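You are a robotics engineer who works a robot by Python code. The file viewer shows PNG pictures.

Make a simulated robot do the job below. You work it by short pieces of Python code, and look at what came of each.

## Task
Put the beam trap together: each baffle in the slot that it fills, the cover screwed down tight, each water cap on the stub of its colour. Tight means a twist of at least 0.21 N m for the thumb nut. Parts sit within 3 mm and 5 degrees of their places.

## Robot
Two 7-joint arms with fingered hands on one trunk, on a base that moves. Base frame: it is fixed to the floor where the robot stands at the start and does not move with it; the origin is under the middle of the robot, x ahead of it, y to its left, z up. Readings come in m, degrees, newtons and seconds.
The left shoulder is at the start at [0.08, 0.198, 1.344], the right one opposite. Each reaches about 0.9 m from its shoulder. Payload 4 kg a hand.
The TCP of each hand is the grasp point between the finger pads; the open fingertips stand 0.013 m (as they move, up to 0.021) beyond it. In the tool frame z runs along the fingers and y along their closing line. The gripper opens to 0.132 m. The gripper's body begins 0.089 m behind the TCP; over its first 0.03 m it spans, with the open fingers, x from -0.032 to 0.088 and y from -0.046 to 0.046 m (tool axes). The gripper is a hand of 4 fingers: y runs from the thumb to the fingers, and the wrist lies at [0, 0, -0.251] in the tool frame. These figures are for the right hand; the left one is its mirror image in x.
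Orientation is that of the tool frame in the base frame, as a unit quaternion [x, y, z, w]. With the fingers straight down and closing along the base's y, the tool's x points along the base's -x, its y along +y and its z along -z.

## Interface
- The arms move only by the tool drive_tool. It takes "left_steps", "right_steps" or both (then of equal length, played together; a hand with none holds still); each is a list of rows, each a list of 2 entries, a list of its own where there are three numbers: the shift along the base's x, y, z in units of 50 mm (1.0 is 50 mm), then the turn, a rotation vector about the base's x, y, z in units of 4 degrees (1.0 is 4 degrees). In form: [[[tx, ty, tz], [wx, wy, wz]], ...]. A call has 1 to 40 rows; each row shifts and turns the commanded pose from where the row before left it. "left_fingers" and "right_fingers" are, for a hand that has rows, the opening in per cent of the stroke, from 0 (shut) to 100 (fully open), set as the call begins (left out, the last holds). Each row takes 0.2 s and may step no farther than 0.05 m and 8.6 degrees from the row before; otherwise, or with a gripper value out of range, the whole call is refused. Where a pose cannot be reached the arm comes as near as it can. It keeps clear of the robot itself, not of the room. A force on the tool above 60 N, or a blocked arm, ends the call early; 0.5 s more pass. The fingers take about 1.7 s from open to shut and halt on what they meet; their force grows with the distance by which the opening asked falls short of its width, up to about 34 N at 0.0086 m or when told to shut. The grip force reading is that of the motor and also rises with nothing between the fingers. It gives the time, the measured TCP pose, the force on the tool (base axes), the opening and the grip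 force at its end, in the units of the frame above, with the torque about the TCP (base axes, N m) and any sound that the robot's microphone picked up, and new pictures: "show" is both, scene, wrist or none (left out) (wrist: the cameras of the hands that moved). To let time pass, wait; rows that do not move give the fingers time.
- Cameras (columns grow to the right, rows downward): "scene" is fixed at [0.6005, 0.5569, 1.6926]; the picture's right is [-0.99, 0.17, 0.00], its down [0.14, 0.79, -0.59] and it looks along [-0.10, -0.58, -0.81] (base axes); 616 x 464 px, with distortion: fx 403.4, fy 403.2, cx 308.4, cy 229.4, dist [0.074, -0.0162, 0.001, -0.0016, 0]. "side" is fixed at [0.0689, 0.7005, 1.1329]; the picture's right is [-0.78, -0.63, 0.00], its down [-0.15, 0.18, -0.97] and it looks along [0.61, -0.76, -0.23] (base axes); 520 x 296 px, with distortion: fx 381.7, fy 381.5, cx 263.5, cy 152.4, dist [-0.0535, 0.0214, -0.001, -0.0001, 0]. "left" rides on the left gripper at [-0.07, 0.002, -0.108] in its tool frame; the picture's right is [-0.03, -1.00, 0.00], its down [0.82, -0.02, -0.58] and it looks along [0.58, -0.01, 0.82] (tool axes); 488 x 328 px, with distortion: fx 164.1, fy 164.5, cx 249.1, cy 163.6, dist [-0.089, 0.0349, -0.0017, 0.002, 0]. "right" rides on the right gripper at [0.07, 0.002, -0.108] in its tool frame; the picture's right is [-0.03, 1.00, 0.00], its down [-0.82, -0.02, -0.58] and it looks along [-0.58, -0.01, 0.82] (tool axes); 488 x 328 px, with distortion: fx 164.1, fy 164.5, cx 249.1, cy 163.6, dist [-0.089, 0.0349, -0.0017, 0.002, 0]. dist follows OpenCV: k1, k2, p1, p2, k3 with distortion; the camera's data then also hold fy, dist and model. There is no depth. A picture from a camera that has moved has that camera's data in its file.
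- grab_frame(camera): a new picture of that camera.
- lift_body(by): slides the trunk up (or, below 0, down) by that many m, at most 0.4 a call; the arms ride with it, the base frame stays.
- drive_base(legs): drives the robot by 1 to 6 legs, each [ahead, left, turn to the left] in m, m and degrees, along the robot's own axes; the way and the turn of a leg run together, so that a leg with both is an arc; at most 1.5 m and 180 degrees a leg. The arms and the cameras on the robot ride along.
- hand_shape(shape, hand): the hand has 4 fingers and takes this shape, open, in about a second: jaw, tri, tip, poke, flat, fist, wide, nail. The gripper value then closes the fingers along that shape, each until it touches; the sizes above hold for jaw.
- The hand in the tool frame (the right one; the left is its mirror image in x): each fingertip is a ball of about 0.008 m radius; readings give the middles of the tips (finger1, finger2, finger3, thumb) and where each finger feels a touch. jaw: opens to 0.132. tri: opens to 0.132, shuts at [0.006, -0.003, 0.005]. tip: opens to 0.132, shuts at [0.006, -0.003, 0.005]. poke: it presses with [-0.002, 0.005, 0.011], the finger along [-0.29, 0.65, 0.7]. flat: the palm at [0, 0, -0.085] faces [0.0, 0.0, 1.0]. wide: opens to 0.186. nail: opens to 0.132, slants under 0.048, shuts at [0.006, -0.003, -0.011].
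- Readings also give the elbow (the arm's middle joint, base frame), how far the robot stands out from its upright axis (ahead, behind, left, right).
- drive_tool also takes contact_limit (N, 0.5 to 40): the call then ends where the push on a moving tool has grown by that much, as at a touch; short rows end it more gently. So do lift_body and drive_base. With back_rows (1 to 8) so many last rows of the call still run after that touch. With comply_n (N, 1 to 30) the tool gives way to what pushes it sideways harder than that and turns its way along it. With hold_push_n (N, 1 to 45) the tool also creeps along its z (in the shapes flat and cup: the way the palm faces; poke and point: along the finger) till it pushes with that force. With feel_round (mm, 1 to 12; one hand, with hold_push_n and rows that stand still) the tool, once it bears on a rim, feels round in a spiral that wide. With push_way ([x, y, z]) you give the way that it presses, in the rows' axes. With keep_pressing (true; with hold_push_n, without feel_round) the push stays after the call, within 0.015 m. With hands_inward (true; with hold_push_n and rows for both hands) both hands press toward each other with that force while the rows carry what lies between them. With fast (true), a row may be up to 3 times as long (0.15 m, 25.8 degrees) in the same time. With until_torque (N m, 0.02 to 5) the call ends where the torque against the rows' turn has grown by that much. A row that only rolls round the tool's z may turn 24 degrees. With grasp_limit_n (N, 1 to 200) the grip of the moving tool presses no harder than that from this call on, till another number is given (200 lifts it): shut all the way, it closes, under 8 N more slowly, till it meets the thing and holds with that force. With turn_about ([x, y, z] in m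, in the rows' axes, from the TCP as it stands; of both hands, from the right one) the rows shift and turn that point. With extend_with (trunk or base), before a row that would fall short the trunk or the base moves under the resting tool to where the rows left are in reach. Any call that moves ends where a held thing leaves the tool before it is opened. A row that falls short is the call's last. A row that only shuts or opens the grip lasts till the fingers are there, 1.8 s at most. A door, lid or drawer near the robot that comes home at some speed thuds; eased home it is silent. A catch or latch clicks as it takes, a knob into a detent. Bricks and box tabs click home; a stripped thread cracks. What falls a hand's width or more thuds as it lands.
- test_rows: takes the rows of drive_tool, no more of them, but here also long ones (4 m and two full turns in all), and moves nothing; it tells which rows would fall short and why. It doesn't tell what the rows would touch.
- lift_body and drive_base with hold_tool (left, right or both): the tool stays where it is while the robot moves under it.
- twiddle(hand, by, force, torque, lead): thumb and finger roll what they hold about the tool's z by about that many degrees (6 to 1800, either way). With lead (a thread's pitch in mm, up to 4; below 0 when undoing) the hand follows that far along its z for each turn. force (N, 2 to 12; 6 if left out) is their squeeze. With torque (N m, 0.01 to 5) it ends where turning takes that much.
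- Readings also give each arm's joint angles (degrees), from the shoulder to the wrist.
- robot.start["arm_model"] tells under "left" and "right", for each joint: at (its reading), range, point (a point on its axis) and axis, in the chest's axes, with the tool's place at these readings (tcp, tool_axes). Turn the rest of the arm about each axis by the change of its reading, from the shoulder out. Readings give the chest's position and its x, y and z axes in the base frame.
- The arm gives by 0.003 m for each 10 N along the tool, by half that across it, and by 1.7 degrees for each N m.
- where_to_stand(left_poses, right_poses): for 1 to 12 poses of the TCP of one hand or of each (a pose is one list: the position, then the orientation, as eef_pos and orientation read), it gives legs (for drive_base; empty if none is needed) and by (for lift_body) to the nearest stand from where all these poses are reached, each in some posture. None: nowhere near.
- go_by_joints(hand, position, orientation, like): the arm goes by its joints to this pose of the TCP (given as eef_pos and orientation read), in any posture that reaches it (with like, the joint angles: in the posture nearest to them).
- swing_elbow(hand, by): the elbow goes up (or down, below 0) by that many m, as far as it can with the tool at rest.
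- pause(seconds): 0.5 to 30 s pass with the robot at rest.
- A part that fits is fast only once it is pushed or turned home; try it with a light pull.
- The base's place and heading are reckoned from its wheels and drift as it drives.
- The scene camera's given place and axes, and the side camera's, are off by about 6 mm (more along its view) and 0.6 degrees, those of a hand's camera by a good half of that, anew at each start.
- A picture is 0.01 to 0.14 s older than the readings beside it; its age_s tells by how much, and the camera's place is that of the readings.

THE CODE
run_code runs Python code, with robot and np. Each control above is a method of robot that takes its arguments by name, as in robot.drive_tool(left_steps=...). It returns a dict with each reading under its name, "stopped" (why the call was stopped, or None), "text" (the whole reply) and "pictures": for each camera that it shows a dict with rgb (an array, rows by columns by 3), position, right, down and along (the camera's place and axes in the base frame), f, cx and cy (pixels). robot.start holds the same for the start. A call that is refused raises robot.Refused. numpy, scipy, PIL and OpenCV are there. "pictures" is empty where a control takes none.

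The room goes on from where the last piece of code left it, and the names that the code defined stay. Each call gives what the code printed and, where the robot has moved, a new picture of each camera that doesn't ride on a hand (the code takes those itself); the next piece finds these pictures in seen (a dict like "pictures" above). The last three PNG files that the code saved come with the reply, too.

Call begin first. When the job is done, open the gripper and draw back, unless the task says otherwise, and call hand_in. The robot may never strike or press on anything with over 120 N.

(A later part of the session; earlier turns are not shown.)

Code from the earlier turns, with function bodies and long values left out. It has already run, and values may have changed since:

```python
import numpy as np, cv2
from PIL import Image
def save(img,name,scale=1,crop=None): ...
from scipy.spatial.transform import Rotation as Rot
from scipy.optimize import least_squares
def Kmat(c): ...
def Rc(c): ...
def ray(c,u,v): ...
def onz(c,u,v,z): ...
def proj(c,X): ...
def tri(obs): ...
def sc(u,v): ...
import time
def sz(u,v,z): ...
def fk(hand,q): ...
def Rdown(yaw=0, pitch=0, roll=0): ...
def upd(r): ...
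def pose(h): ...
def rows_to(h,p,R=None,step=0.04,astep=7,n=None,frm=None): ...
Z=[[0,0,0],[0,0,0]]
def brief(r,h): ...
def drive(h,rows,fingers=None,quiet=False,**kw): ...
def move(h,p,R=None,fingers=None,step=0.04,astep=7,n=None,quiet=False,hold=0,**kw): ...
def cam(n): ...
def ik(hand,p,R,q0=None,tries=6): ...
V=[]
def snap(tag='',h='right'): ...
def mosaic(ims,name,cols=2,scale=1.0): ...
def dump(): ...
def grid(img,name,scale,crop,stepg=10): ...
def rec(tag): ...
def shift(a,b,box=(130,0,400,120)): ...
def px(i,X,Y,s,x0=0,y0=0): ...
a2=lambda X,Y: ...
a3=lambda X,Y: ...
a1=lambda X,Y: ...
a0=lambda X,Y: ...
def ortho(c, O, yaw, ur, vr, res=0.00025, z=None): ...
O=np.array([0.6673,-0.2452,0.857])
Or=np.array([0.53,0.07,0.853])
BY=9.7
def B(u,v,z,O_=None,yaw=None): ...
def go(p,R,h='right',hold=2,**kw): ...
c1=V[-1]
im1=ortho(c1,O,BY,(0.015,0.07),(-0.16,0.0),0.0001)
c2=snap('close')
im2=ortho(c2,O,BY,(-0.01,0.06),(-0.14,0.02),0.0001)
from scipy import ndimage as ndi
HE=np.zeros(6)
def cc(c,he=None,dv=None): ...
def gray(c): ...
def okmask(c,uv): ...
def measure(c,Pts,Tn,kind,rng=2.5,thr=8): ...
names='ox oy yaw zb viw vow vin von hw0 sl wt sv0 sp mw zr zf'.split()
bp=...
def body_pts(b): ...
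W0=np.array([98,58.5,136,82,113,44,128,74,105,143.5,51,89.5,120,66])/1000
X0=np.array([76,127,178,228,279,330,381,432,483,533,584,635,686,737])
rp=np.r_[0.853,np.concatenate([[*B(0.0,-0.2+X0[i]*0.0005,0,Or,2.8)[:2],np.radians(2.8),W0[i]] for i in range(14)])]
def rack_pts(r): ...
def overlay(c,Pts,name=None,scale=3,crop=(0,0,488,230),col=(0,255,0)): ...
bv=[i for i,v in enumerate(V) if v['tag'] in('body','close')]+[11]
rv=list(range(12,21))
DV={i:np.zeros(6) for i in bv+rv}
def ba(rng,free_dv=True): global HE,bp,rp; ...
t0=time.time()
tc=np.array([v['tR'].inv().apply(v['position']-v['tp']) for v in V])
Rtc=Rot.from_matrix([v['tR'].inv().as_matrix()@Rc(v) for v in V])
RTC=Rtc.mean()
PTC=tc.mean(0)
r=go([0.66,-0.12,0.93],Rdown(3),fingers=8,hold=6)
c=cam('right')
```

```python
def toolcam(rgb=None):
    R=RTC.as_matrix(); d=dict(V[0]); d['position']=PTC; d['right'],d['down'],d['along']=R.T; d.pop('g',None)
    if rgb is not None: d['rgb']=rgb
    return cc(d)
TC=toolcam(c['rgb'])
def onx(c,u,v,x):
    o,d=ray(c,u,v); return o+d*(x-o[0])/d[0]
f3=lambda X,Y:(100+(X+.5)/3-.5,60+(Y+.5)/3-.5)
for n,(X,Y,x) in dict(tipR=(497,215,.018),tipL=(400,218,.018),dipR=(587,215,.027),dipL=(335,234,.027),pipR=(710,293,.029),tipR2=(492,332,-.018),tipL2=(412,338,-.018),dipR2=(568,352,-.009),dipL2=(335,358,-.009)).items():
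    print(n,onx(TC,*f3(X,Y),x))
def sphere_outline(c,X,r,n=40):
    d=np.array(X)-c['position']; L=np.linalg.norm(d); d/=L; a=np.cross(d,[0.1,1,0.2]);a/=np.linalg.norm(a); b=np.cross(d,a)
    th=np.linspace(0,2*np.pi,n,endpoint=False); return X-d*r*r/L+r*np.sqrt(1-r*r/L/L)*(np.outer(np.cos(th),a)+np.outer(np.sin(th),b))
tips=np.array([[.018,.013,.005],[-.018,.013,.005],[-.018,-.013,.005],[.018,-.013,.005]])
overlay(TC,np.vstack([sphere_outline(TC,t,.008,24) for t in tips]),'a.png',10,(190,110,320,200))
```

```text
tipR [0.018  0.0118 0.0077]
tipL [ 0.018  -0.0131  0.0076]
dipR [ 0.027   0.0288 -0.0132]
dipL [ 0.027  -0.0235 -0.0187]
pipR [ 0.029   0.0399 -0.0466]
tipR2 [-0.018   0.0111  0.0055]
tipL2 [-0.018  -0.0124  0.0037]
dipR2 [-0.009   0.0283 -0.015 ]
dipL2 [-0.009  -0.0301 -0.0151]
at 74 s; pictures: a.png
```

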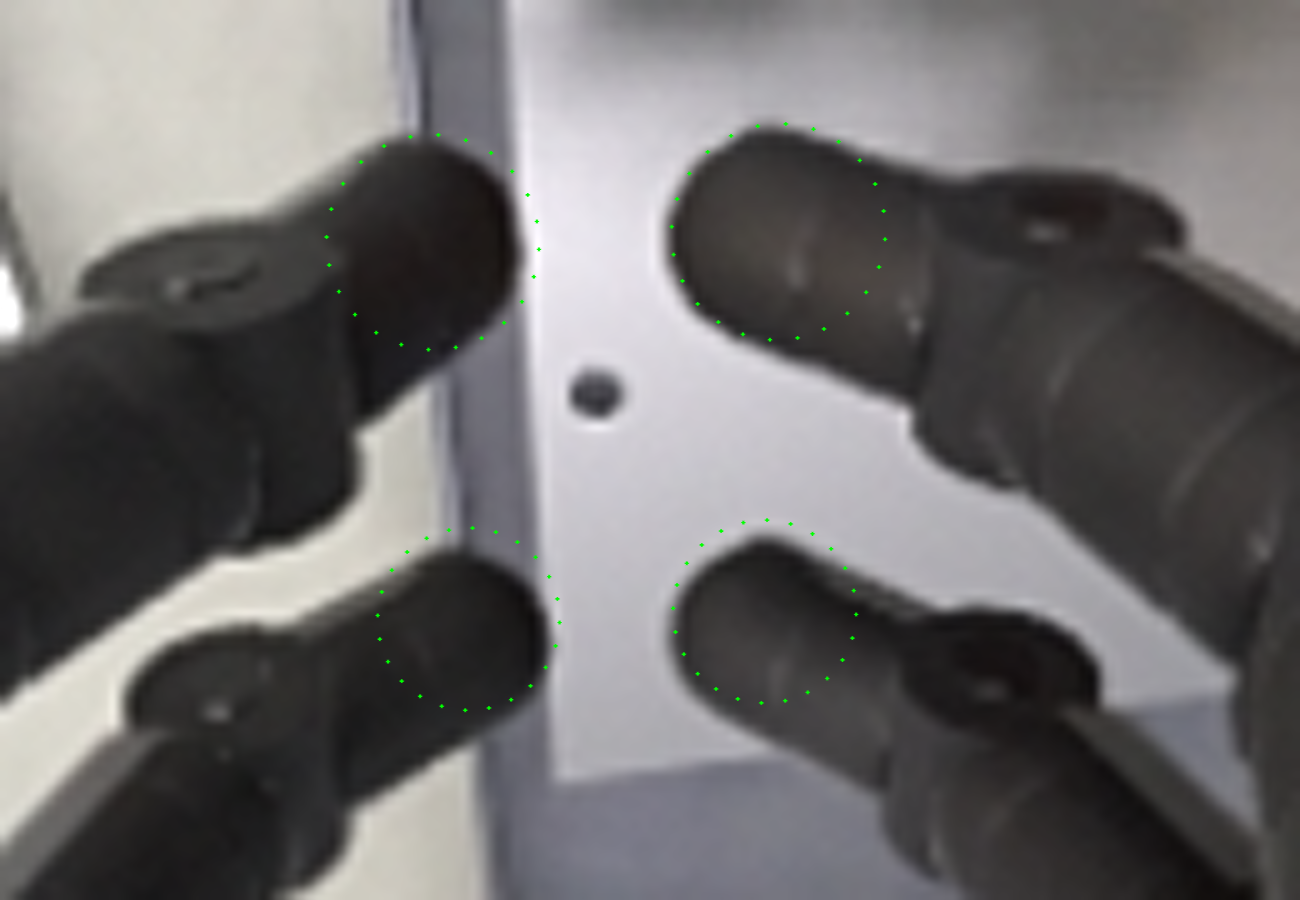

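```python
BY=np.degrees(bp[2]); O=np.array([bp[0],bp[1],bp[3]])
def locate(c,model='body',rngs=(3,1.5),extra=None,okf=None,verbose=False):
    gray(c); dv=np.zeros(6); Pn,T,K=(body_pts(bp) if model=='body' else rack_pts(rp)) if isinstance(model,str) else model
    sig=np.array([1e-3]*3+[np.radians(.1)]*3)
    for rng in rngs:
        c1=cc(c,HE,dv); ok,m,n=measure(c1,Pn,T,K,rng)
        if okf is not None: ok&=okf(proj(c1,Pn),Pn)
        def f(x,raw=False):
            e=((proj(cc(c,HE,x),Pn[ok])-m[ok])*n[ok]).sum(1)
            if raw: return e
            return np.r_[np.sign(e)*np.sqrt(np.log1p((e/.4)**2))*0.6,x/sig]
        s=least_squares(f,dv,x_scale=1e-3); dv=s.x
    e=f(dv,True)
    if verbose: print('locate n',ok.sum(),'med',np.round(np.median(np.abs(e)),2),'dv mm',np.round(dv[:3]*1e3,2),'deg',np.round(np.degrees(dv[3:]),2))
    return dv,ok.sum(),np.median(np.abs(e))
def tcp_from(c,dv):
    c0=cc(c,np.zeros(6),dv); R=Rot.from_matrix(Rc(c0))*RTC.inv(); return c0['position']-R.apply(PTC),R
def ypr(R): return np.round((R*Rot.from_quat([0,1,0,0]).inv()).as_euler('ZYX',degrees=True)*[1,-1,1],2)
go([0.66,-0.12,0.93],Rdown(BY),fingers=0,hold=1)
go(B(-0.04,-0.318,0.93),Rdown(BY),hold=0)
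go(B(-0.04,-0.318,0.878),Rdown(BY),hold=2)
for k in range(12):
    r=drive('right',[[[0,0,-0.02],[0,0,0]],Z,Z,Z],quiet=True)
    c=snap('held'); V.pop()
    print(r['right_eef_pos'],tcp_from(c,np.zeros(6))[0],r['right_wrist_force'],[l for l in r['text'].split('\n') if 'touch' in l or 'mean' in l])
    if r['right_wrist_force'][2]>4: break
print(r['text'])
go(B(-0.04,-0.318,0.93),Rdown(BY),hold=0)
```

```text
t=75.8 right p=[ 0.6605 -0.1204  0.93  ] ypr=[ 9.6 -0.3  0.1] F=[0.3, 0.2, 1.3] M=[-0.01, 0.0, 0.0] gap=0.0 gf=33.5 stop=None
t=79.2 right p=[ 0.6802 -0.5549  0.9281] ypr=[9.2 0.2 0.1] F=[0.2, 1.3, 0.7] M=[0.01, -0.02, -0.02] gap=0.0 gf=33.7 stop=None
t=80.6 right p=[ 0.6809 -0.5546  0.8792] ypr=[9.9 0.  0.2] F=[-0.5, 0.0, -0.4] M=[0.0, 0.01, 0.01] gap=0.0 gf=33.6 stop=None
[0.6815, -0.5556, 0.8773] [ 0.6805 -0.5551  0.8759] [-0.2, 0.3, -0.2] ['left_mean force: [0.0, 0.33, -0.27]', 'right_mean force: [0.01, 0.0, 0.08]']
[0.6811, -0.5552, 0.8779] [ 0.6812 -0.5541  0.8752] [-0.1, -0.7, -0.5] ['left_mean force: [-0.11, -0.11, -0.01]', 'right_mean force: [0.07, -0.2, 0.18]']
[0.6811, -0.5552, 0.8778] [ 0.6812 -0.5541  0.8751] [0.6, -0.5, 0.0] ['left_mean force: [-0.27, 0.34, -0.03]', 'right_mean force: [-0.28, -0.17, 0.11]']
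[0.6801, -0.556, 0.8745] [ 0.6799 -0.5557  0.8746] [0.6, -0.1, -1.0] ['left_mean force: [0.49, -0.1, -0.03]', 'right_mean force: [-0.28, 0.24, -0.46]']
[0.6805, -0.5559, 0.875] [ 0.6795 -0.556   0.8736] [-0.3, 0.0, -0.2] ['left_mean force: [-0.1, 0.11, -0.06]', 'right_mean force: [0.14, -0.34, 0.05]']
[0.6803, -0.5554, 0.8728] [ 0.6802 -0.5554  0.8738] [-0.1, 0.5, 0.5] ['left_mean force: [-0.02, -0.14, -0.08]', 'right_mean force: [-0.34, -0.16, -0.23]']
[0.6792, -0.5564, 0.8724] [ 0.6792 -0.5559  0.8711] [0.2, 0.4, 0.0] ['left_mean force: [-0.17, -0.36, -0.22]', 'right_mean force: [-0.15, -0.12, -0.07]']
[0.6791, -0.556, 0.8702] [ 0.6801 -0.5578  0.8706] [-0.1, 0.4, -0.6] ['left_mean force: [0.08, 0.17, -0.03]', 'right_mean force: [0.06, 0.0, -0.26]']
[0.6811, -0.5549, 0.8701] [ 0.6794 -0.5565  0.8715] [-0.3, 0.0, -0.5] ['left_mean force: [0.53, -0.19, 0.16]', 'right_mean force: [-0.15, 0.4, 0.22]']
[0.6802, -0.5562, 0.8689] [ 0.6798 -0.5547  0.8698] [-0.7, -0.8, -0.6] ['left_mean force: [0.16, 0.12, -0.09]', 'right_mean force: [-0.11, -0.01, 0.14]']
[0.6785, -0.5558, 0.8688] [ 0.6814 -0.556   0.8679] [0.2, -0.1, 0.1] ['left_mean force: [0.37, -0.3, 0.09]', 'right_mean force: [0.17, 0.25, 0.01]']
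[0.6807, -0.5559, 0.8667] [ 0.6799 -0.5566  0.8674] [0.4, -0.3, 0.2] ['left_mean force: [-0.19, 0.11, 0.41]', 'right_mean force: [0.1, -0.01, 0.08]']
t: 91.4
left_eef_pos: [0.4648, 0.4795, 0.9565]
left_orientation: [0.819, -0.573, -0.003, -0.002]
left_wrist_force: [0.8, 0.3, -0.2]
left_mean force: [-0.19, 0.11, 0.41]
left_moment: [-0.03, 0.0, -0.02]
left_finger_gap: 0.132
left_gripper_force: 0.0
left_shape: jaw
left_fingertips: [[-0.0178, 0.0742, 0.0054], [0.018, 0.0746, 0.0047], [0.0179, -0.0739, 0.0049], [-0.0188, -0.0743, 0.0045]]
left_joint angles: [52.0, -14.8, 72.8, 59.5, 108.7, 160.5, -103.2]
left_elbow: [0.2868, 0.2505, 1.0995]
right_eef_pos: [0.6807, -0.5559, 0.8667]
right_orientation: [-0.086, 0.996, 0.002, 0.0]
right_wrist_force: [0.4, -0.3, 0.2]
right_mean force: [0.1, -0.01, 0.08]
right_moment: [-0.01, 0.01, 0.01]
right_finger_gap: 0.0
right_gripper_force: 33.9
right_shape: jaw
right_fingertips: [[0.0183, 0.005, 0.0042], [-0.018, 0.0037, 0.0033], [-0.0177, -0.0048, 0.004], [0.018, -0.0027, 0.0038]]
right_joint angles: [34.6, 34.3, 24.1, 37.4, 140.3, 118.1, 5.9]
right_elbow: [0.4266, -0.3802, 1.1259]
right joints allow a turn about the tool's z of: [170.0, -180.0]
trunk travel left (down, up): [-0.728, 0.112]
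robot x, y, heading: [0.1302, -0.0399, -0.2]
stands out: [0.602, 0.275, 0.61, 0.575]
chest position: [0.1365, -0.0404, 1.3206]
chest axes: [[1.0, 0.0015, -0.0021], [-0.0015, 1.0, 0.0002], [0.0021, -0.0002, 1.0]]
t=92.3 right p=[ 0.6795 -0.554   0.9298] ypr=[ 9.3 -0.1 -0.2] F=[-0.5, 0.8, -0.1] M=[0.01, 0.02, -0.01] gap=0.0 gf=34.1 stop=None
at 92 s; pictures: scene, side
```

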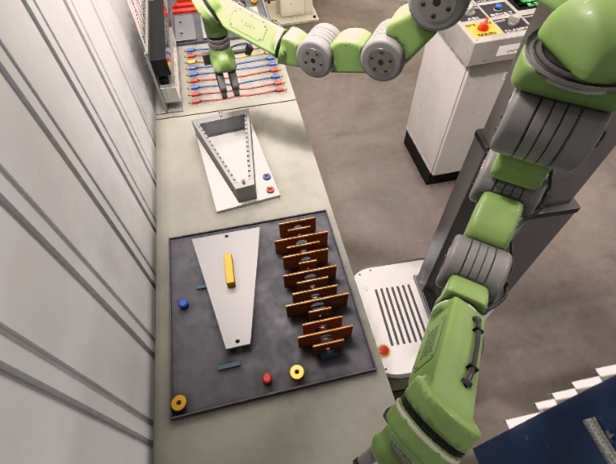

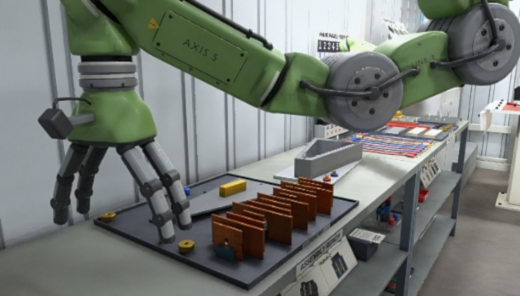

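```python
go(B(-0.04,-0.318,0.871),Rdown(BY),hold=2,fingers=3)
for k in range(12):
    r=drive('right',[[[0,0,-0.02],[0,0,0]],Z,Z,Z],quiet=True)
    c=snap('held'); V.pop()
    print(r['right_eef_pos'],tcp_from(c,np.zeros(6))[0],r['right_mean force'],np.array(r['right_fingertips'])[:,2],[l for l in r['text'].split('\n') if 'touch' in l])
    if r['right_mean force'][2]>5: break
grid(c['rgb'],'a.png',3,(0,0,488,200))
go(B(-0.04,-0.318,0.93),Rdown(BY),hold=0)
```

```text
t=93.4 right p=[ 0.6813 -0.5556  0.8716] ypr=[ 9.3 -0.  -0.1] F=[0.9, -0.3, 0.4] M=[0.01, 0.01, 0.01] gap=0.0033 gf=0.2 stop=None
[0.6813, -0.557, 0.8701] [ 0.6817 -0.5566  0.8706] [0.14, -0.07, -0.37] [0.0047 0.0052 0.0059 0.0057] []
[0.681, -0.5561, 0.869] [ 0.6811 -0.5558  0.8693] [0.36, 0.02, -0.05] [0.0047 0.0052 0.0059 0.0057] []
[0.6799, -0.5564, 0.8694] [ 0.6794 -0.556   0.869 ] [-0.25, 0.03, -0.34] [0.0047 0.0052 0.0059 0.0057] []
[0.6804, -0.5564, 0.8674] [ 0.6798 -0.5556  0.8677] [-0.13, 0.01, 0.33] [0.0047 0.0052 0.0059 0.0057] []
[0.6805, -0.5565, 0.867] [ 0.6798 -0.5557  0.8673] [-0.37, 0.4, 1.31] [0.0047 0.005  0.0059 0.0057] ['right_touch: [-, [-0.0195, 0.0077, 0.0144], [-0.0189, -0.008, 0.0138], -]']
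[0.6806, -0.5568, 0.8671] [ 0.6789 -0.5566  0.8675] [-0.42, -0.39, 3.43] [0.0047 0.005  0.0057 0.0057] ['right_touch: [-, [-0.018, 0.0079, 0.0139], [-0.0178, -0.008, 0.0141], -]']
[0.6805, -0.5562, 0.8672] [ 0.6792 -0.5557  0.868 ] [0.38, -0.76, 4.54] [0.0047 0.005  0.0047 0.0057] ['right_touch: [[0.0195, 0.0084, 0.0142], [-0.0167, 0.009, 0.0143], [-0.0185, -0.009, 0.0149], -]']
[0.6797, -0.5549, 0.8669] [ 0.6794 -0.5552  0.867 ] [-1.66, 0.1, 6.83] [0.0047 0.005  0.0047 0.0057] ['right_touch: [[0.0201, 0.0094, 0.0143], [-0.0169, 0.0087, 0.0139], -, -]']
t=102.0 right p=[ 0.6792 -0.5535  0.9273] ypr=[ 9.9 -0.1  0.2] F=[-0.5, 0.0, 0.0] M=[-0.01, 0.02, -0.02] gap=0.0034 gf=0.0 stop=None
at 102 s; pictures: scene, side, a.png
```

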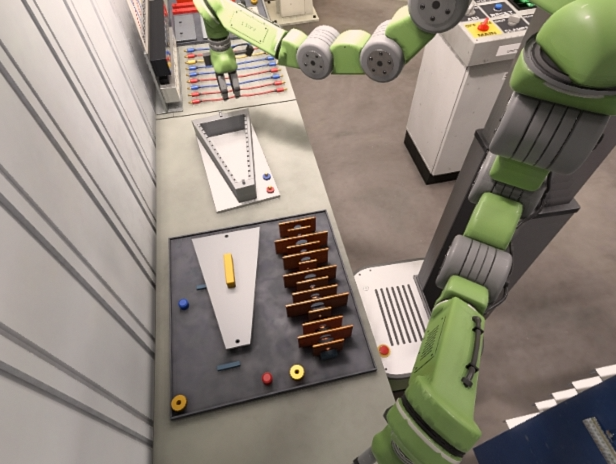

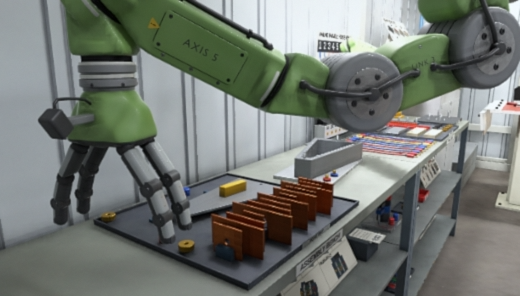

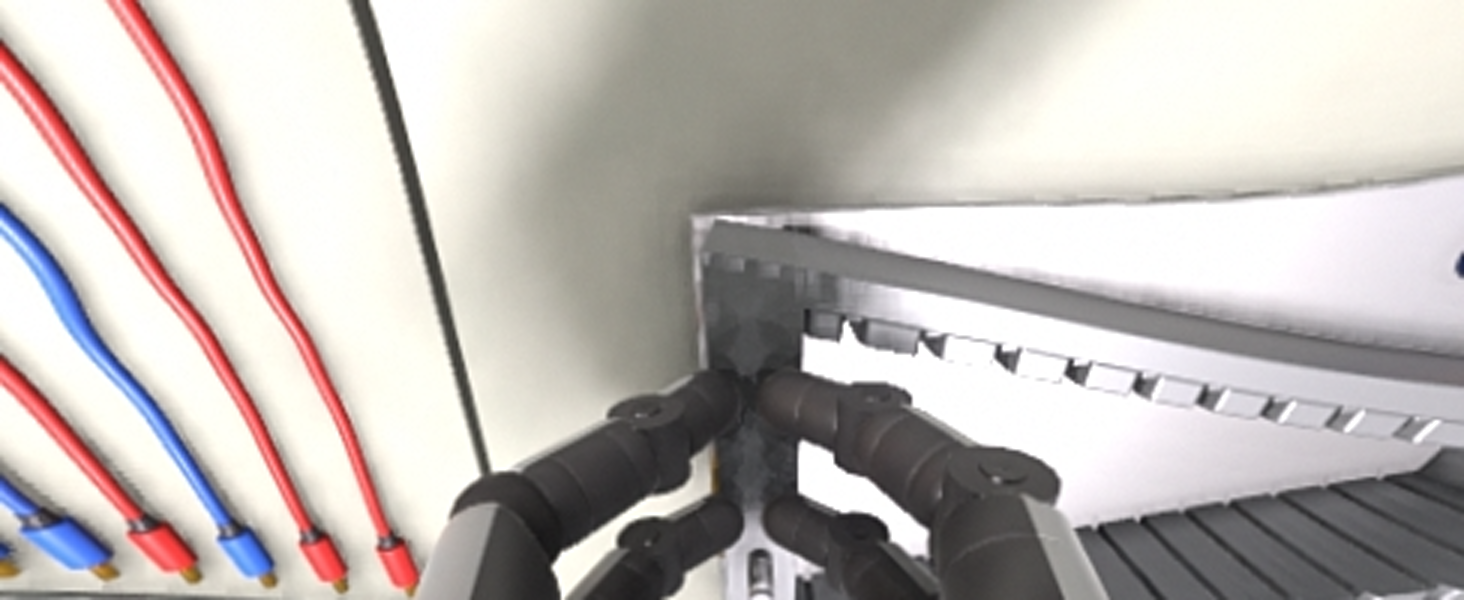

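```python
DZ=0.0027
HE[:3]+=RTC.inv().apply([0,0,DZ]); bp[[3,14,15]]-=DZ; rp[0]-=DZ; O=np.array([bp[0],bp[1],bp[3]])
ZB=bp[3]; ZT=rp[0]; RK=rp[1:].reshape(14,4).copy()
ii=np.arange(14)
fx=np.polyfit(ii,RK[:,0],1); fy=np.polyfit(ii,RK[:,1],1); print((RK[:,0]-np.polyval(fx,ii))*1e3,(RK[:,1]-np.polyval(fy,ii))*1e3,np.degrees(np.arctan2(-fx[0],fy[0])))
RY=3.02
SLOT=np.round((RK[:,3]-0.044)/0.008).astype(int); print(SLOT,sorted(SLOT),ZB,ZT)
in_rack=set(range(14)); placed=set()
def rack_model():
    Pn,T,K=rack_pts(rp); m=np.repeat([i in in_rack for i in range(14)],11); return Pn[m],T[m],K[m]
def okmask(c,uv):
    u,v=uv.T; ok=(u>4)&(u<483)&(v>3)&(v<250)
    if c['tag']=='close': ok&=v<116
    if c['tag']=='held':
        ok&=~((v>118)&(np.abs(u-249)<45+(v-118)*1.6))
    else: ok&=~((u>90)&(u<185)&(v>122))&~((u>320)&(u<420)&(v>116))
    return ok
def shot(tag='held',h='right'):
    c=dict(cam(h)); p,R=pose(h); c['tp']=p; c['tR']=R; c['tag']=tag; c['hand']=h; return c
def est(model=None,okf=None,verbose=True,tag='held'):
    c=shot(tag); dv=np.zeros(6)
    if model is not None: dv,n,m=locate(c,model,okf=okf,verbose=verbose)
    c['dv']=dv; p,R=tcp_from(c,dv); c['p']=p; c['R']=R; return c
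def rel(d,w=None,n=1,hold=2,h='right',**kw):
    w=np.zeros(3) if w is None else np.array(w,float)
    return drive(h,[[(np.array(d,float)/n/0.05).tolist(),(w/n/4).tolist()]]*n+[Z]*hold,**kw)
def fine(p,R,model,okf=None,tol=0.0004,it=3,verbose=True):
    for k in range(it+1):
        c=est(model,okf,verbose=False); d=np.array(p)-c['p']; w=(R*c['R'].inv()).as_rotvec(degrees=True)
        if verbose: print('  err mm',np.round(d*1e3,2),'deg',np.round(w,2),'dv',np.round(c['dv'][:3]*1e3,1))
        if (np.abs(d[:2]).max()<tol and abs(d[2])<2*tol and np.abs(w).max()<0.3) or k==it: break
        rel(d,w,hold=3,quiet=True)
    return c
i=0
YOFF=-0.0006   # finger middle in the tool frame as the camera sees it
Rg=Rdown(RY); pg=np.array([RK[i,0],RK[i,1],ZT+0.0015])-Rg.apply([0,YOFF,0])
go(pg+[0,0,0.085],Rg,fingers=7,hold=0)
go(pg+[0,0,0.02],Rg,hold=3)
c=fine(pg+[0,0,0.02],Rg,rack_model())
overlay(cc(c,HE,c['dv']),rack_model()[0],'a.png',4,(120,0,488,220))
```

```text
[ 0.0426  0.0262  0.1397 -0.1769 -0.0976  0.0812  0.0629 -0.0404 -0.0397  0.0445 -0.1704 -0.129   0.1858  0.0712] [ 0.0593 -0.0314  0.059   0.025  -0.0018 -0.0207  0.0509 -0.0956 -0.0767 -0.0848 -0.0594 -0.015   0.0374  0.1538] 3.0548481327794965
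[ 7  2 12  5  9  0 11  4  8 13  1  6 10  3] [np.int64(0), np.int64(1), np.int64(2), np.int64(3), np.int64(4), np.int64(5), np.int64(6), np.int64(7), np.int64(8), np.int64(9), np.int64(10), np.int64(11), np.int64(12), np.int64(13)] 0.8541694886012086 0.845045237240377
t=105.6 right p=[ 0.5422 -0.0963  0.931 ] ypr=[ 3.1 -0.2  0.1] F=[-0.4, 0.3, -0.1] M=[0.0, 0.0, -0.02] gap=0.0071 gf=0.1 stop=None
t=106.7 right p=[ 0.5397 -0.0958  0.8657] ypr=[ 2.6  0.2 -0.1] F=[0.1, 0.5, -0.2] M=[0.0, 0.03, 0.02] gap=0.0071 gf=0.1 stop=None
  err mm [ 0.82 -0.    0.33] deg [0.14 0.24 0.36] dv [-1.4  0.9 -0. ]
  err mm [ 0.02 -0.11 -0.55] deg [ 0.14  0.19 -0.11] dv [-0.7  0.4 -0.2]
at 108 s; pictures: scene, side, a.png
```

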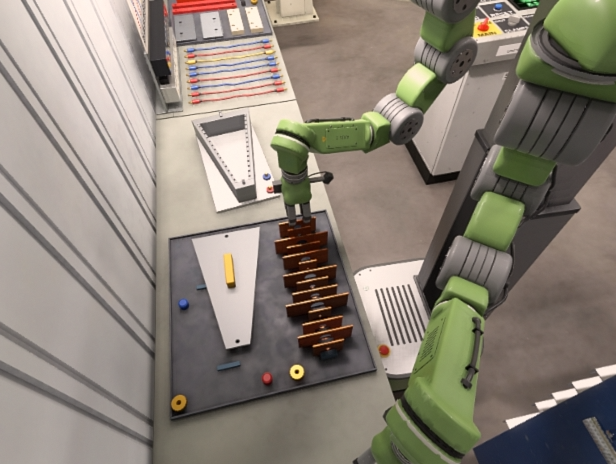

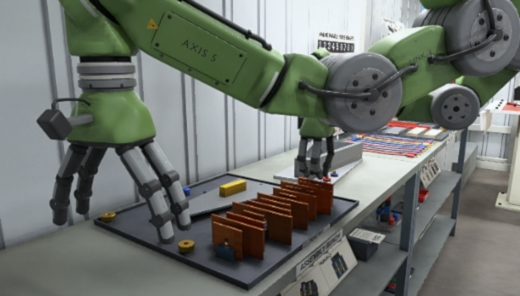

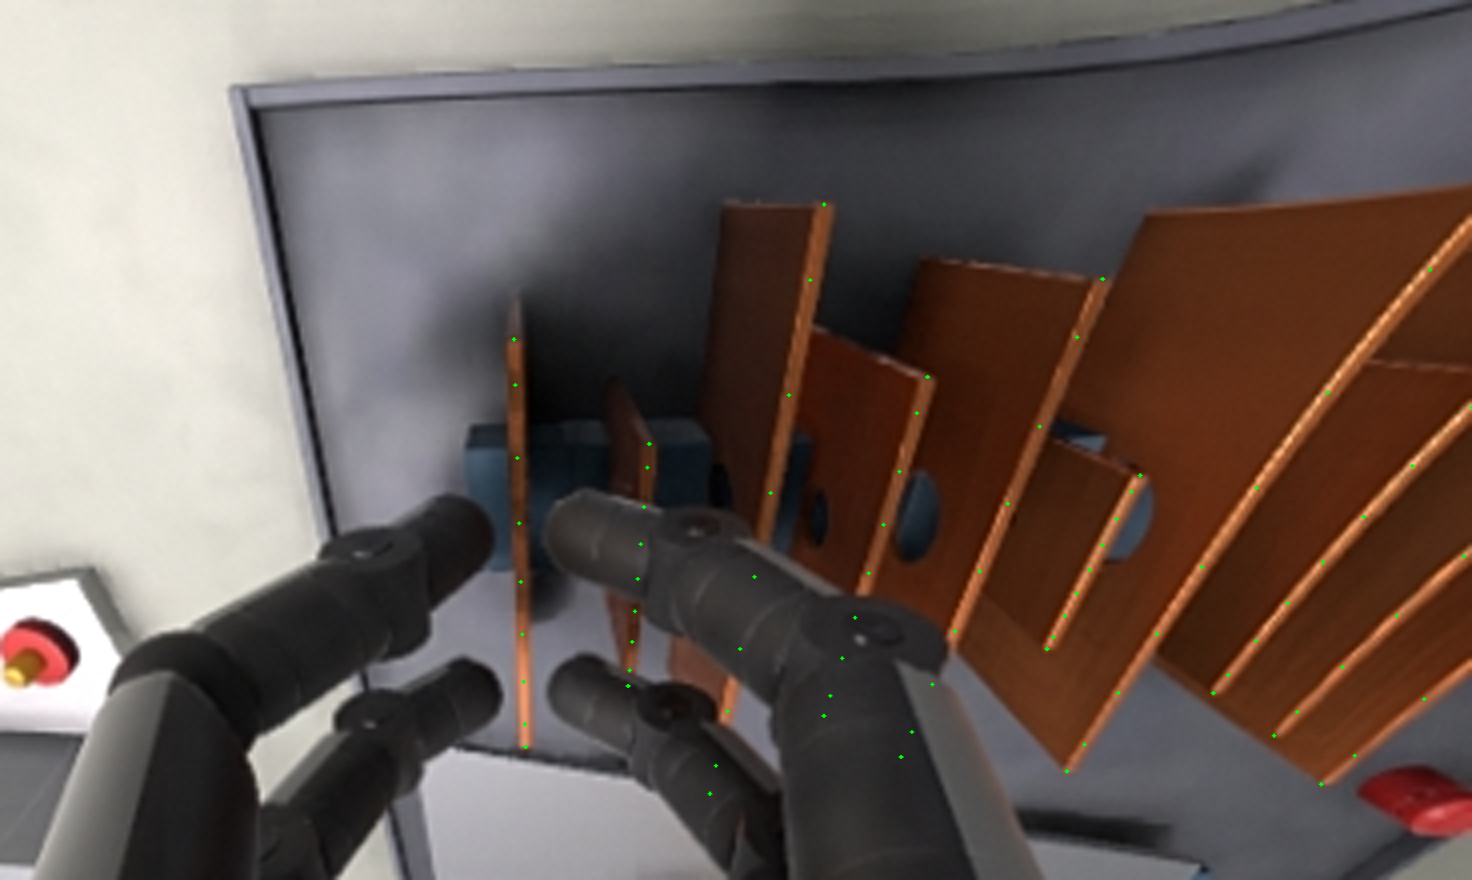

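```python
r=rel([0,0,-0.02],n=4,hold=3,contact_limit=4); print(r.get('right_touch'))
c=est(rack_model()); print(c['p']-pg)
im1=overlay(cc(c,HE,c['dv']),np.zeros((1,3))+5,None,4,(170,30,350,220))
r=drive('right',[Z]*4,fingers=0,grasp_limit_n=20); print(r.get('right_touch'),r['right_fingertips'])
c=est(rack_model()); print(c['p']-pg); cg=c
im2=overlay(cc(c,HE,c['dv']),np.zeros((1,3))+5,None,4,(170,30,350,220))
mosaic([im1,im2],'a.png')
```

```text
t=109.2 right p=[ 0.5393 -0.0964  0.8469] ypr=[ 3.   0.3 -0. ] F=[-0.5, -0.1, 0.5] M=[0.01, 0.03, -0.01] gap=0.0072 gf=0.1 stop=None
[None, [-0.0179, 0.0284, 0.0017], None, None]
locate n 42 med 0.3 dv mm [1.31 0.97 0.13] deg [ 0.   -0.01 -0.01]
[-0.0014 -0.0009  0.0006]
t=110.4 right p=[ 0.5377 -0.0948  0.846 ] ypr=[ 3.   0.2 -0. ] F=[-0.3, 1.2, 0.4] M=[0.03, 0.01, -0.03] gap=0.0001 gf=20.0 stop=None
[[0.0183, 0.0019, 0.005], [-0.0175, 0.0024, 0.0053], [-0.0179, -0.0004, 0.0045], [0.0177, -0.0008, 0.0048]] [[0.0177, 0.0065, 0.0054], [-0.0175, 0.0075, 0.0053], [-0.0186, -0.0063, 0.004], [0.0184, -0.0053, 0.0045]]
locate n 36 med 0.2 dv mm [ 0.15 -0.19 -1.01] deg [-0.04  0.02 -0.01]
[-0.0015 -0.0008  0.0002]
at 110 s; pictures: scene, side, a.png
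```

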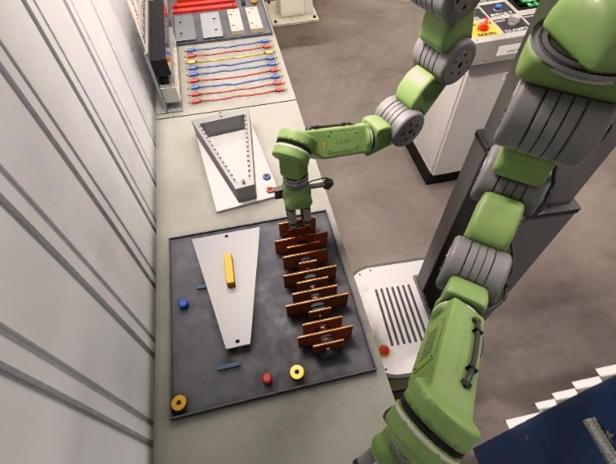

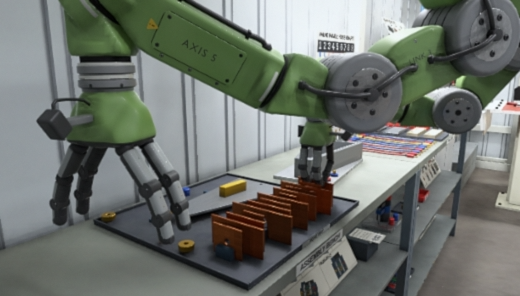

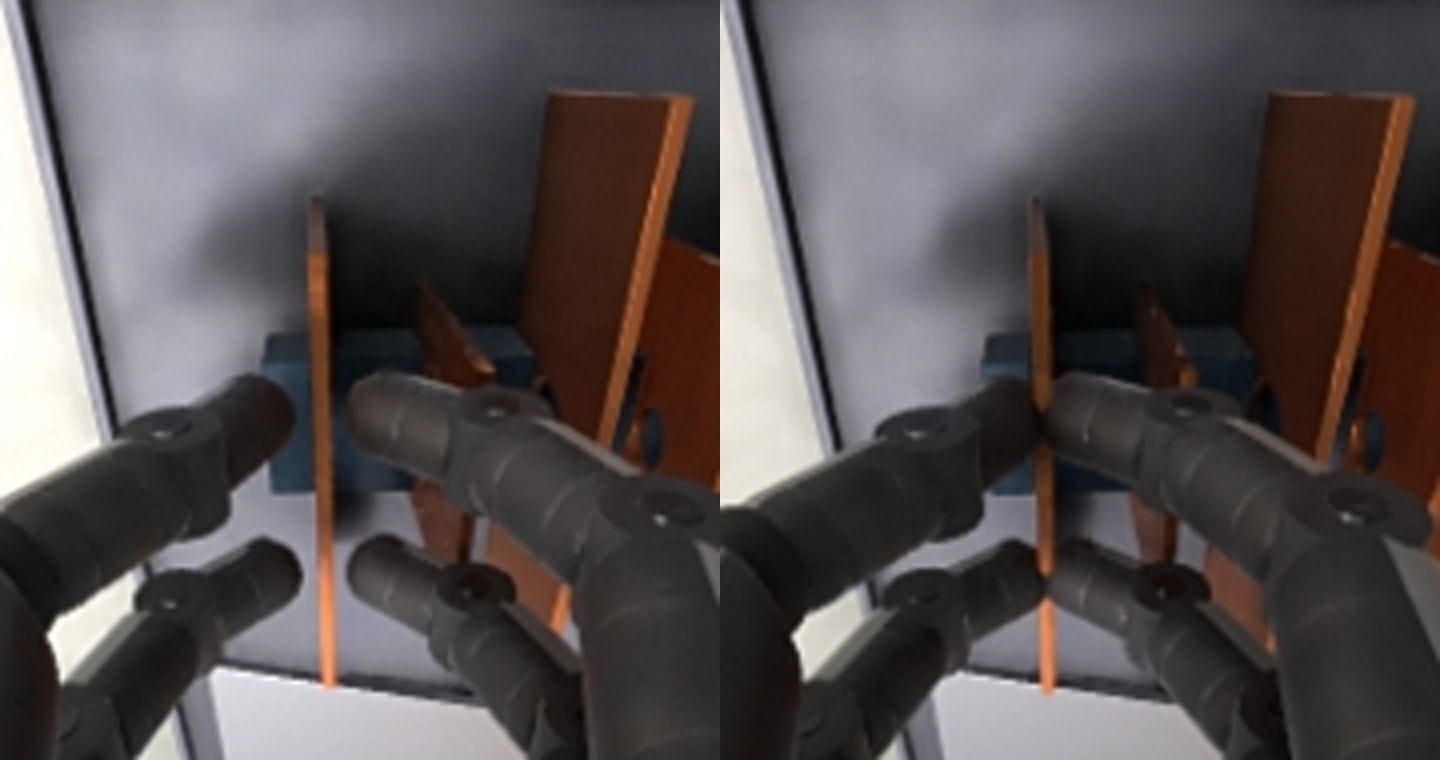

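```python
r=rel([0,0,0.03],n=6,hold=0,contact_limit=10)
r=rel([0,0,0.075],n=3,hold=4); print(r.get('right_touch'),r['right_mean force'])
in_rack.discard(0)
c=est(rack_model()); ch=c
def baffle_outline(w,x=0,y=YOFF,ztop=0.0015,H=0.058,t=0.003):
    L=[]
    for s in(-1,1):
        for a in np.linspace(-.5,.5,15): L.append([x+a*w,y+s*t/2,ztop])
        for a in np.linspace(0,1,5): L.append([x+w/2,y+s*t/2,ztop+a*H])
    return np.array(L)
im1=overlay(toolcam(c['rgb']),np.zeros((1,3))+5,None,6,(200,50,300,220))
im2=overlay(toolcam(c['rgb']),baffle_outline(0.1,x=-0.0015),None,6,(200,50,300,220))
mosaic([im1,im2],'a.png'); grid(cam('side')['rgb'],'b.png',6,(250,90,390,200))
```

```text
t=112.1 right p=[ 0.5394 -0.0953  0.8781] ypr=[ 3.   0.2 -0.1] F=[0.4, -0.1, -0.8] M=[0.02, -0.01, -0.03] gap=0.0001 gf=19.8 stop=None
t=113.7 right p=[ 0.5399 -0.0947  0.9524] ypr=[ 3.  -0.3  0.1] F=[-0.6, -0.2, -1.6] M=[-0.01, -0.03, -0.01] gap=0.0001 gf=19.4 stop=None
[[0.0172, 0.0012, 0.0048], [-0.0185, 0.0025, 0.005], [-0.0181, -0.0009, 0.004], [0.018, -0.0012, 0.0051]] [-0.13, -0.31, -1.41]
locate n 70 med 0.11 dv mm [-0.23  0.35 -0.71] deg [-0.01  0.02 -0.02]
at 114 s; pictures: scene, side, a.png, b.png
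```

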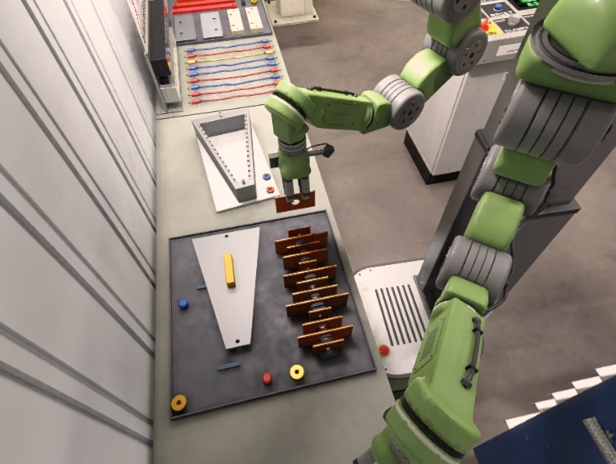

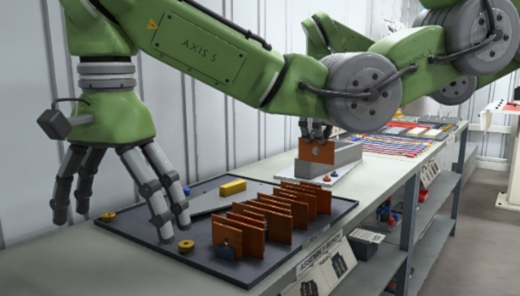

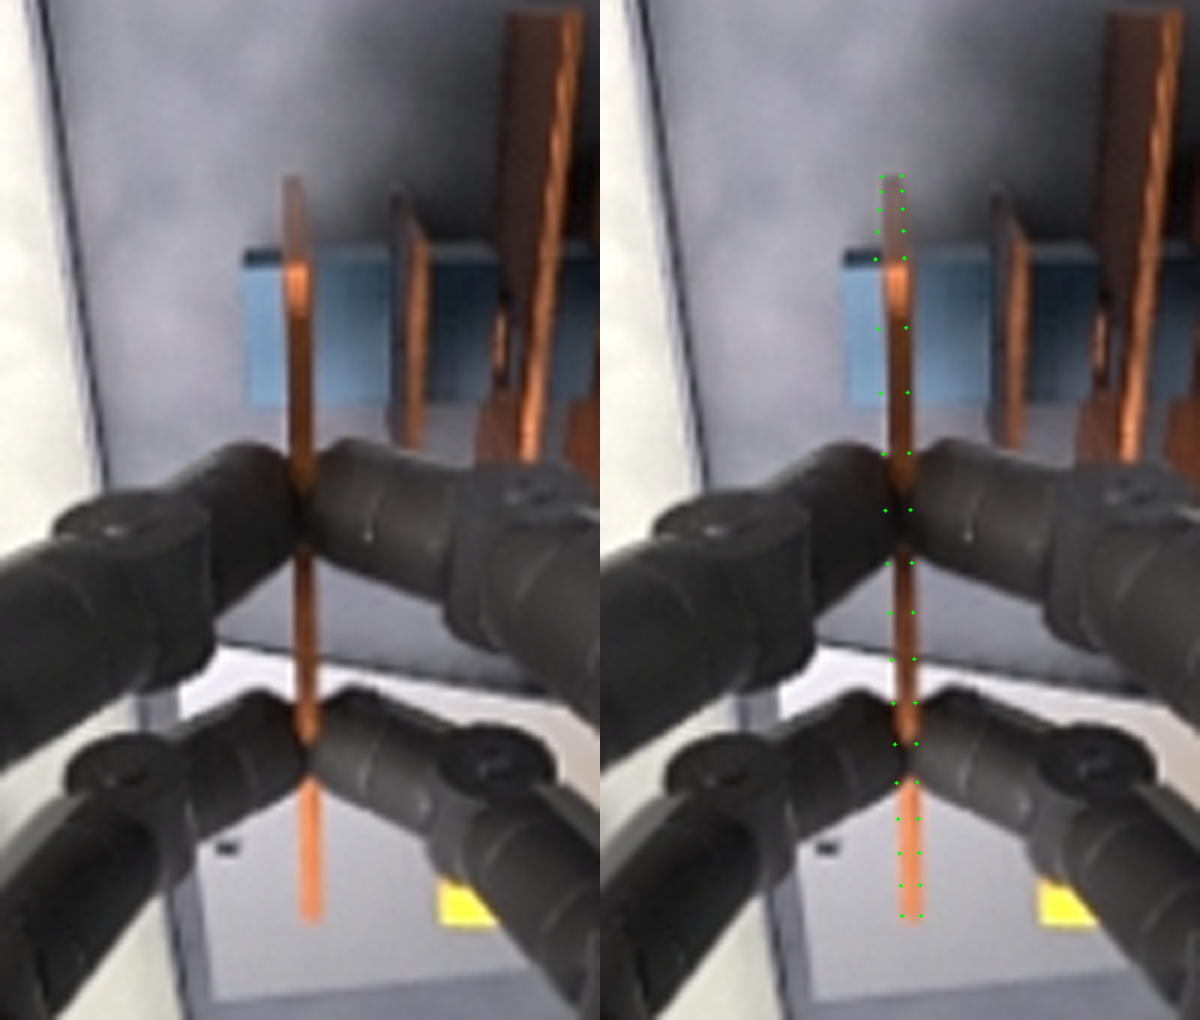

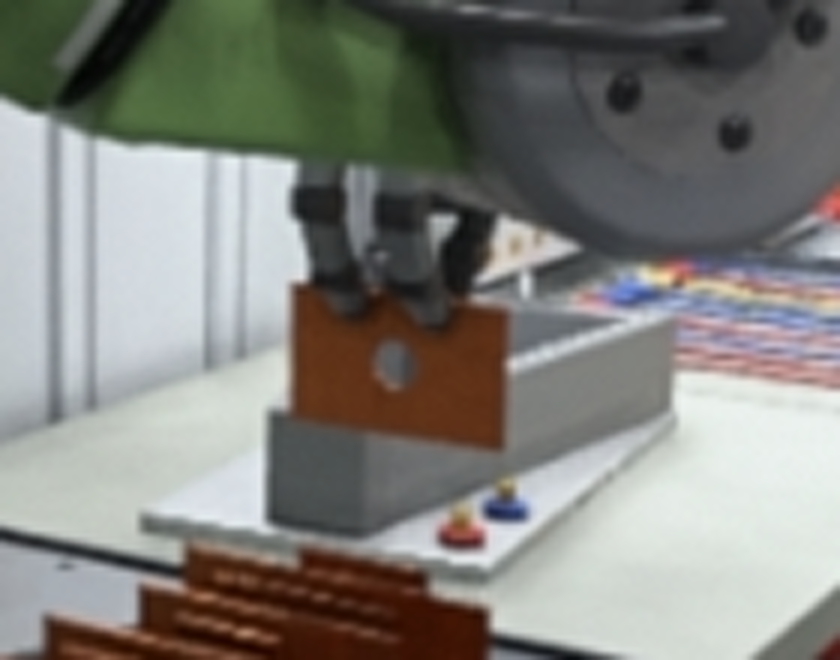

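```python
HB=0.058
def slot_v(k): return bp[11]-bp[12]*k
def inhand(c,w,x0,ztop,verbose=True):
    tc=toolcam(c['rgb']); im=c['rgb'].astype(float); og=np.clip((im[...,0]-im[...,2])/(im[...,0]+30)-0.08,0,None)
    def pts(q):
        x,y,a,s=q; xs=np.linspace(-w/2+.002,w/2-.002,40); xs=xs[np.abs(np.abs(xs+x)-0.018)>0.009]
        L=[[x+t,y+a*t,ztop] for t in xs]
        if x+w/2<0.062: L+=[[x+w/2,y+a*w/2+s*h,ztop+h] for h in np.linspace(.006,HB-.004,14)]
        return np.array(L),len(xs)
    q=np.array([x0,-0.0002,0,0.])
    for it in range(3):
        L,nt=pts(q); uv=proj(tc,L); s=np.arange(-5,5.01,.25)
        pr=ndi.map_coordinates(og,[uv[:,1:2]+0*s,uv[:,0:1]+s],order=1); mx=pr.max(1)
        pr=np.clip(pr/np.maximum(mx,1e-6)[:,None],0,0.6)-0.2; pr=np.clip(pr,0,None); ok=mx>0.04
        cu=uv[:,0]+(pr*s).sum(1)/np.maximum(pr.sum(1),1e-6)
        def f(z):
            e=(proj(tc,pts(np.r_[q[0],z])[0])[:,0]-cu)[ok]; return np.r_[np.sign(e)*np.sqrt(np.log1p((e/.4)**2)),z[2]/0.01]
        q[1:]=least_squares(f,q[1:],x_scale=1e-3).x
    # far end of the top edge
    xs=np.arange(-0.008,0.008,0.0001); Lf=np.c_[x0-w/2+xs,np.full(len(xs),q[1]-q[2]*w/2),np.full(len(xs),ztop)]
    uv=proj(tc,Lf); pr=ndi.map_coordinates(im[...,0]-im[...,2],[uv[:,1],uv[:,0]],order=1); d=ndi.gaussian_filter1d(pr,6,order=1); xf=xs[d.argmax()]
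    Ln=np.c_[x0+w/2+xs,np.full(len(xs),q[1]+q[2]*w/2),np.full(len(xs),ztop)]
    uv=proj(tc,Ln); pr=ndi.map_coordinates(im[...,0]-im[...,2],[uv[:,1],uv[:,0]],order=1); d=ndi.gaussian_filter1d(pr,6,order=1); xn=xs[d.argmin()]
    if verbose: print(f'  inhand x0={x0*1e3:.1f} far{xf*1e3:+.1f} near{xn*1e3:+.1f} y={q[1]*1e3:.2f} yaw={np.degrees(q[2]):.2f} swing={np.degrees(q[3]):.2f} n={ok.sum()}/{len(ok)}')
    return q,xf,xn
def notbaffle(uv,Pn): return np.abs(uv[:,0]-250)>7
def body_model():
    Pn,T,K=body_pts(bp); L=(Pn-O)@Rot.from_euler('z',bp[2]).as_matrix()
    keep=np.ones(len(Pn),bool)
    if placed:
        keep&=Pn[:,2]>ZB-0.01
        for k in placed: keep&=np.abs(L[:,1]-slot_v(k))>0.005
    return Pn[keep],T[keep],K[keep]
def slot_target(k,q,ztop,pitch,gap):
    # tool pose that puts the baffle's lower edge centred over slot k, gap above the body's top
    Rt=Rdown(BY)*Rot.from_rotvec([q[3],0,-q[2]])*Rot.from_rotvec([0,pitch,0])
    b=np.array([q[0],q[1]+q[3]*HB,ztop+HB])+np.array([-pitch*HB,0,0])
    return B(0,slot_v(k),ZB+gap)-Rt.apply(b),Rt
i=0;k=SLOT[i]; w=0.044+0.008*k
loc=cg['R'].inv().apply(np.array([RK[i,0],RK[i,1],ZT])-cg['p']); pit=(Rdown(RY).inv()*cg['R']).as_rotvec()[1]; print(loc,np.degrees(pit))
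q,xf,xn=inhand(ch,w,loc[0],loc[2])
go(B(0,slot_v(k),0.952),Rdown(BY),hold=0)
pt,Rt=slot_target(k,q,loc[2],pit,0.004)
go(pt,Rt,step=0.012,hold=3)
c=shot(); q,xf,xn=inhand(c,w,loc[0],loc[2]); pt,Rt=slot_target(k,q,loc[2],pit,0.004)
c=fine(pt,Rt,body_model(),notbaffle)
overlay(cc(c,HE,c['dv']),body_model()[0],'a.png',5,(110,20,400,220))
```

```text
[-0.0016  0.0001  0.0017] -0.09768219670701733
  inhand x0=-1.6 far-1.4 near-0.3 y=-0.12 yaw=0.41 swing=-0.52 n=37/39
t=116.1 right p=[ 0.6955 -0.4064  0.9538] ypr=[10.   0.   0.2] F=[0.1, -0.5, -1.1] M=[-0.01, -0.01, -0.02] gap=0.0001 gf=20.0 stop=None
t=118.3 right p=[ 0.6935 -0.4056  0.9166] ypr=[10.   0.1  0.2] F=[0.4, 0.1, -2.4] M=[0.0, 0.04, 0.0] gap=0.0001 gf=20.2 stop=None
  inhand x0=-1.6 far-1.0 near-0.2 y=-0.12 yaw=0.27 swing=-0.53 n=39/39
  err mm [0.28 0.74 0.86] deg [ 0.28  0.16 -0.11] dv [-1.   0.2 -0.1]
  err mm [-0.06 -0.26  0.39] deg [0.04 0.14 0.17] dv [-0.8  0.7  1.5]
at 119 s; pictures: scene, side, a.png
```

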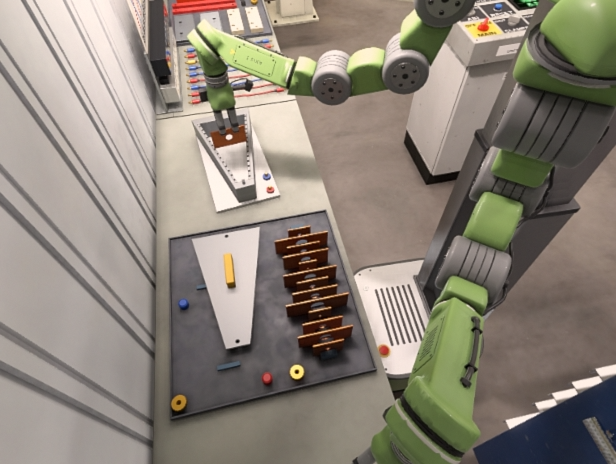

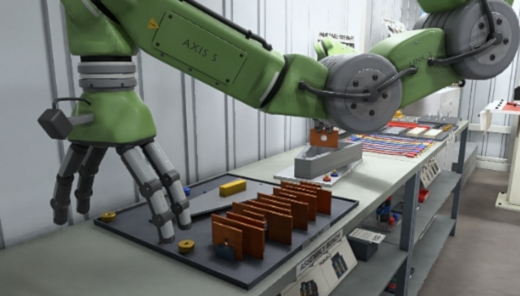

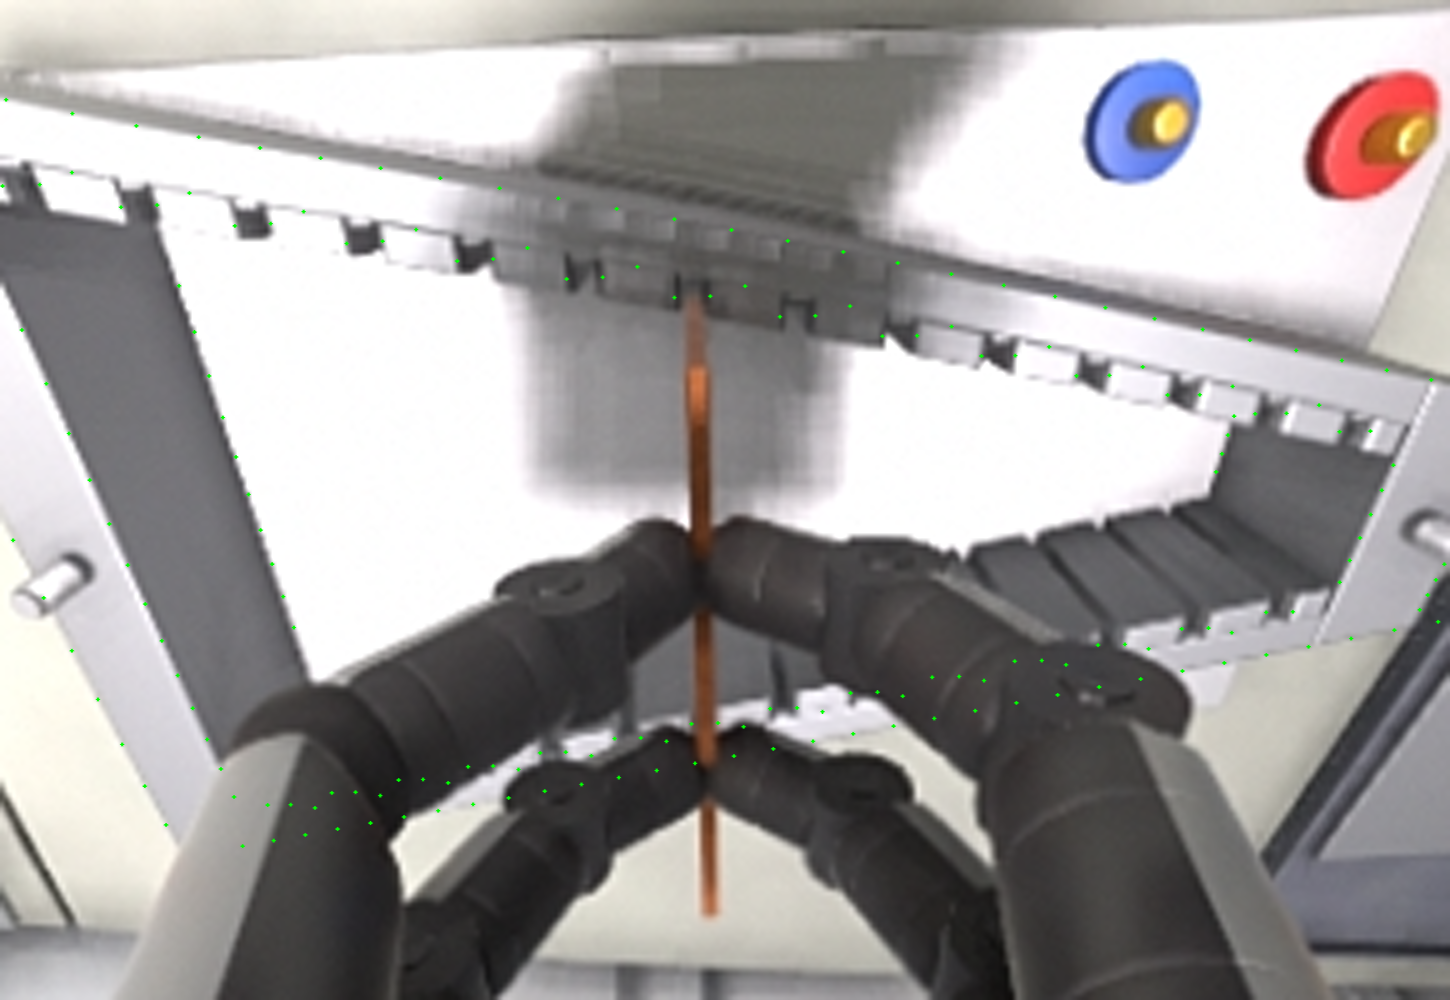

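```python
r=rel([0,0,-0.012],n=6,hold=3,contact_limit=3); print(r['right_mean force'])
c=est(body_model(),notbaffle); print(c['p']-pt); im1=overlay(cc(c,HE,c['dv']),np.zeros((1,3))+5,None,6,(200,50,300,220))
if not r['stopped'] and r['right_mean force'][2]<1:
    r=rel([0,0,-0.046],n=12,hold=3,contact_limit=3); print(r.get('right_mean force'),r.get('right_touch'))
c=est(body_model(),notbaffle); print(c['p']-pt,c['p']); im2=overlay(cc(c,HE,c['dv']),np.zeros((1,3))+5,None,6,(200,50,300,220))
mosaic([im1,im2],'a.png')
```

```text
t=121.2 right p=[ 0.6922 -0.4068  0.9051] ypr=[9.6 0.2 0.6] F=[-0.1, 0.0, -2.0] M=[-0.01, -0.03, -0.01] gap=0.0001 gf=21.2 stop=None
[-0.18, 0.01, -1.54]
locate n 111 med 0.12 dv mm [-0.12 -0.49  1.25] deg [-0.07 -0.01  0.03]
[-0.0008 -0.0001 -0.0129]
t=124.4 right p=[ 0.6938 -0.4048  0.8596] ypr=[9.6 0.2 0.6] F=[0.6, 0.9, -1.8] M=[0.0, 0.0, 0.03] gap=0.0001 gf=20.0 stop=None
[1.39, -0.29, -1.11] [[0.0185, 0.0018, 0.005], [-0.0175, 0.0021, 0.0053], [-0.0177, -0.001, 0.0051], [0.0177, -0.0009, 0.0046]]
locate n 94 med 0.14 dv mm [ 0.04 -0.54  0.22] deg [0.01 0.01 0.04]
[-0.0008  0.0004 -0.058 ] [ 0.6931 -0.4056  0.8599]
at 124 s; pictures: scene, side, a.png
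```

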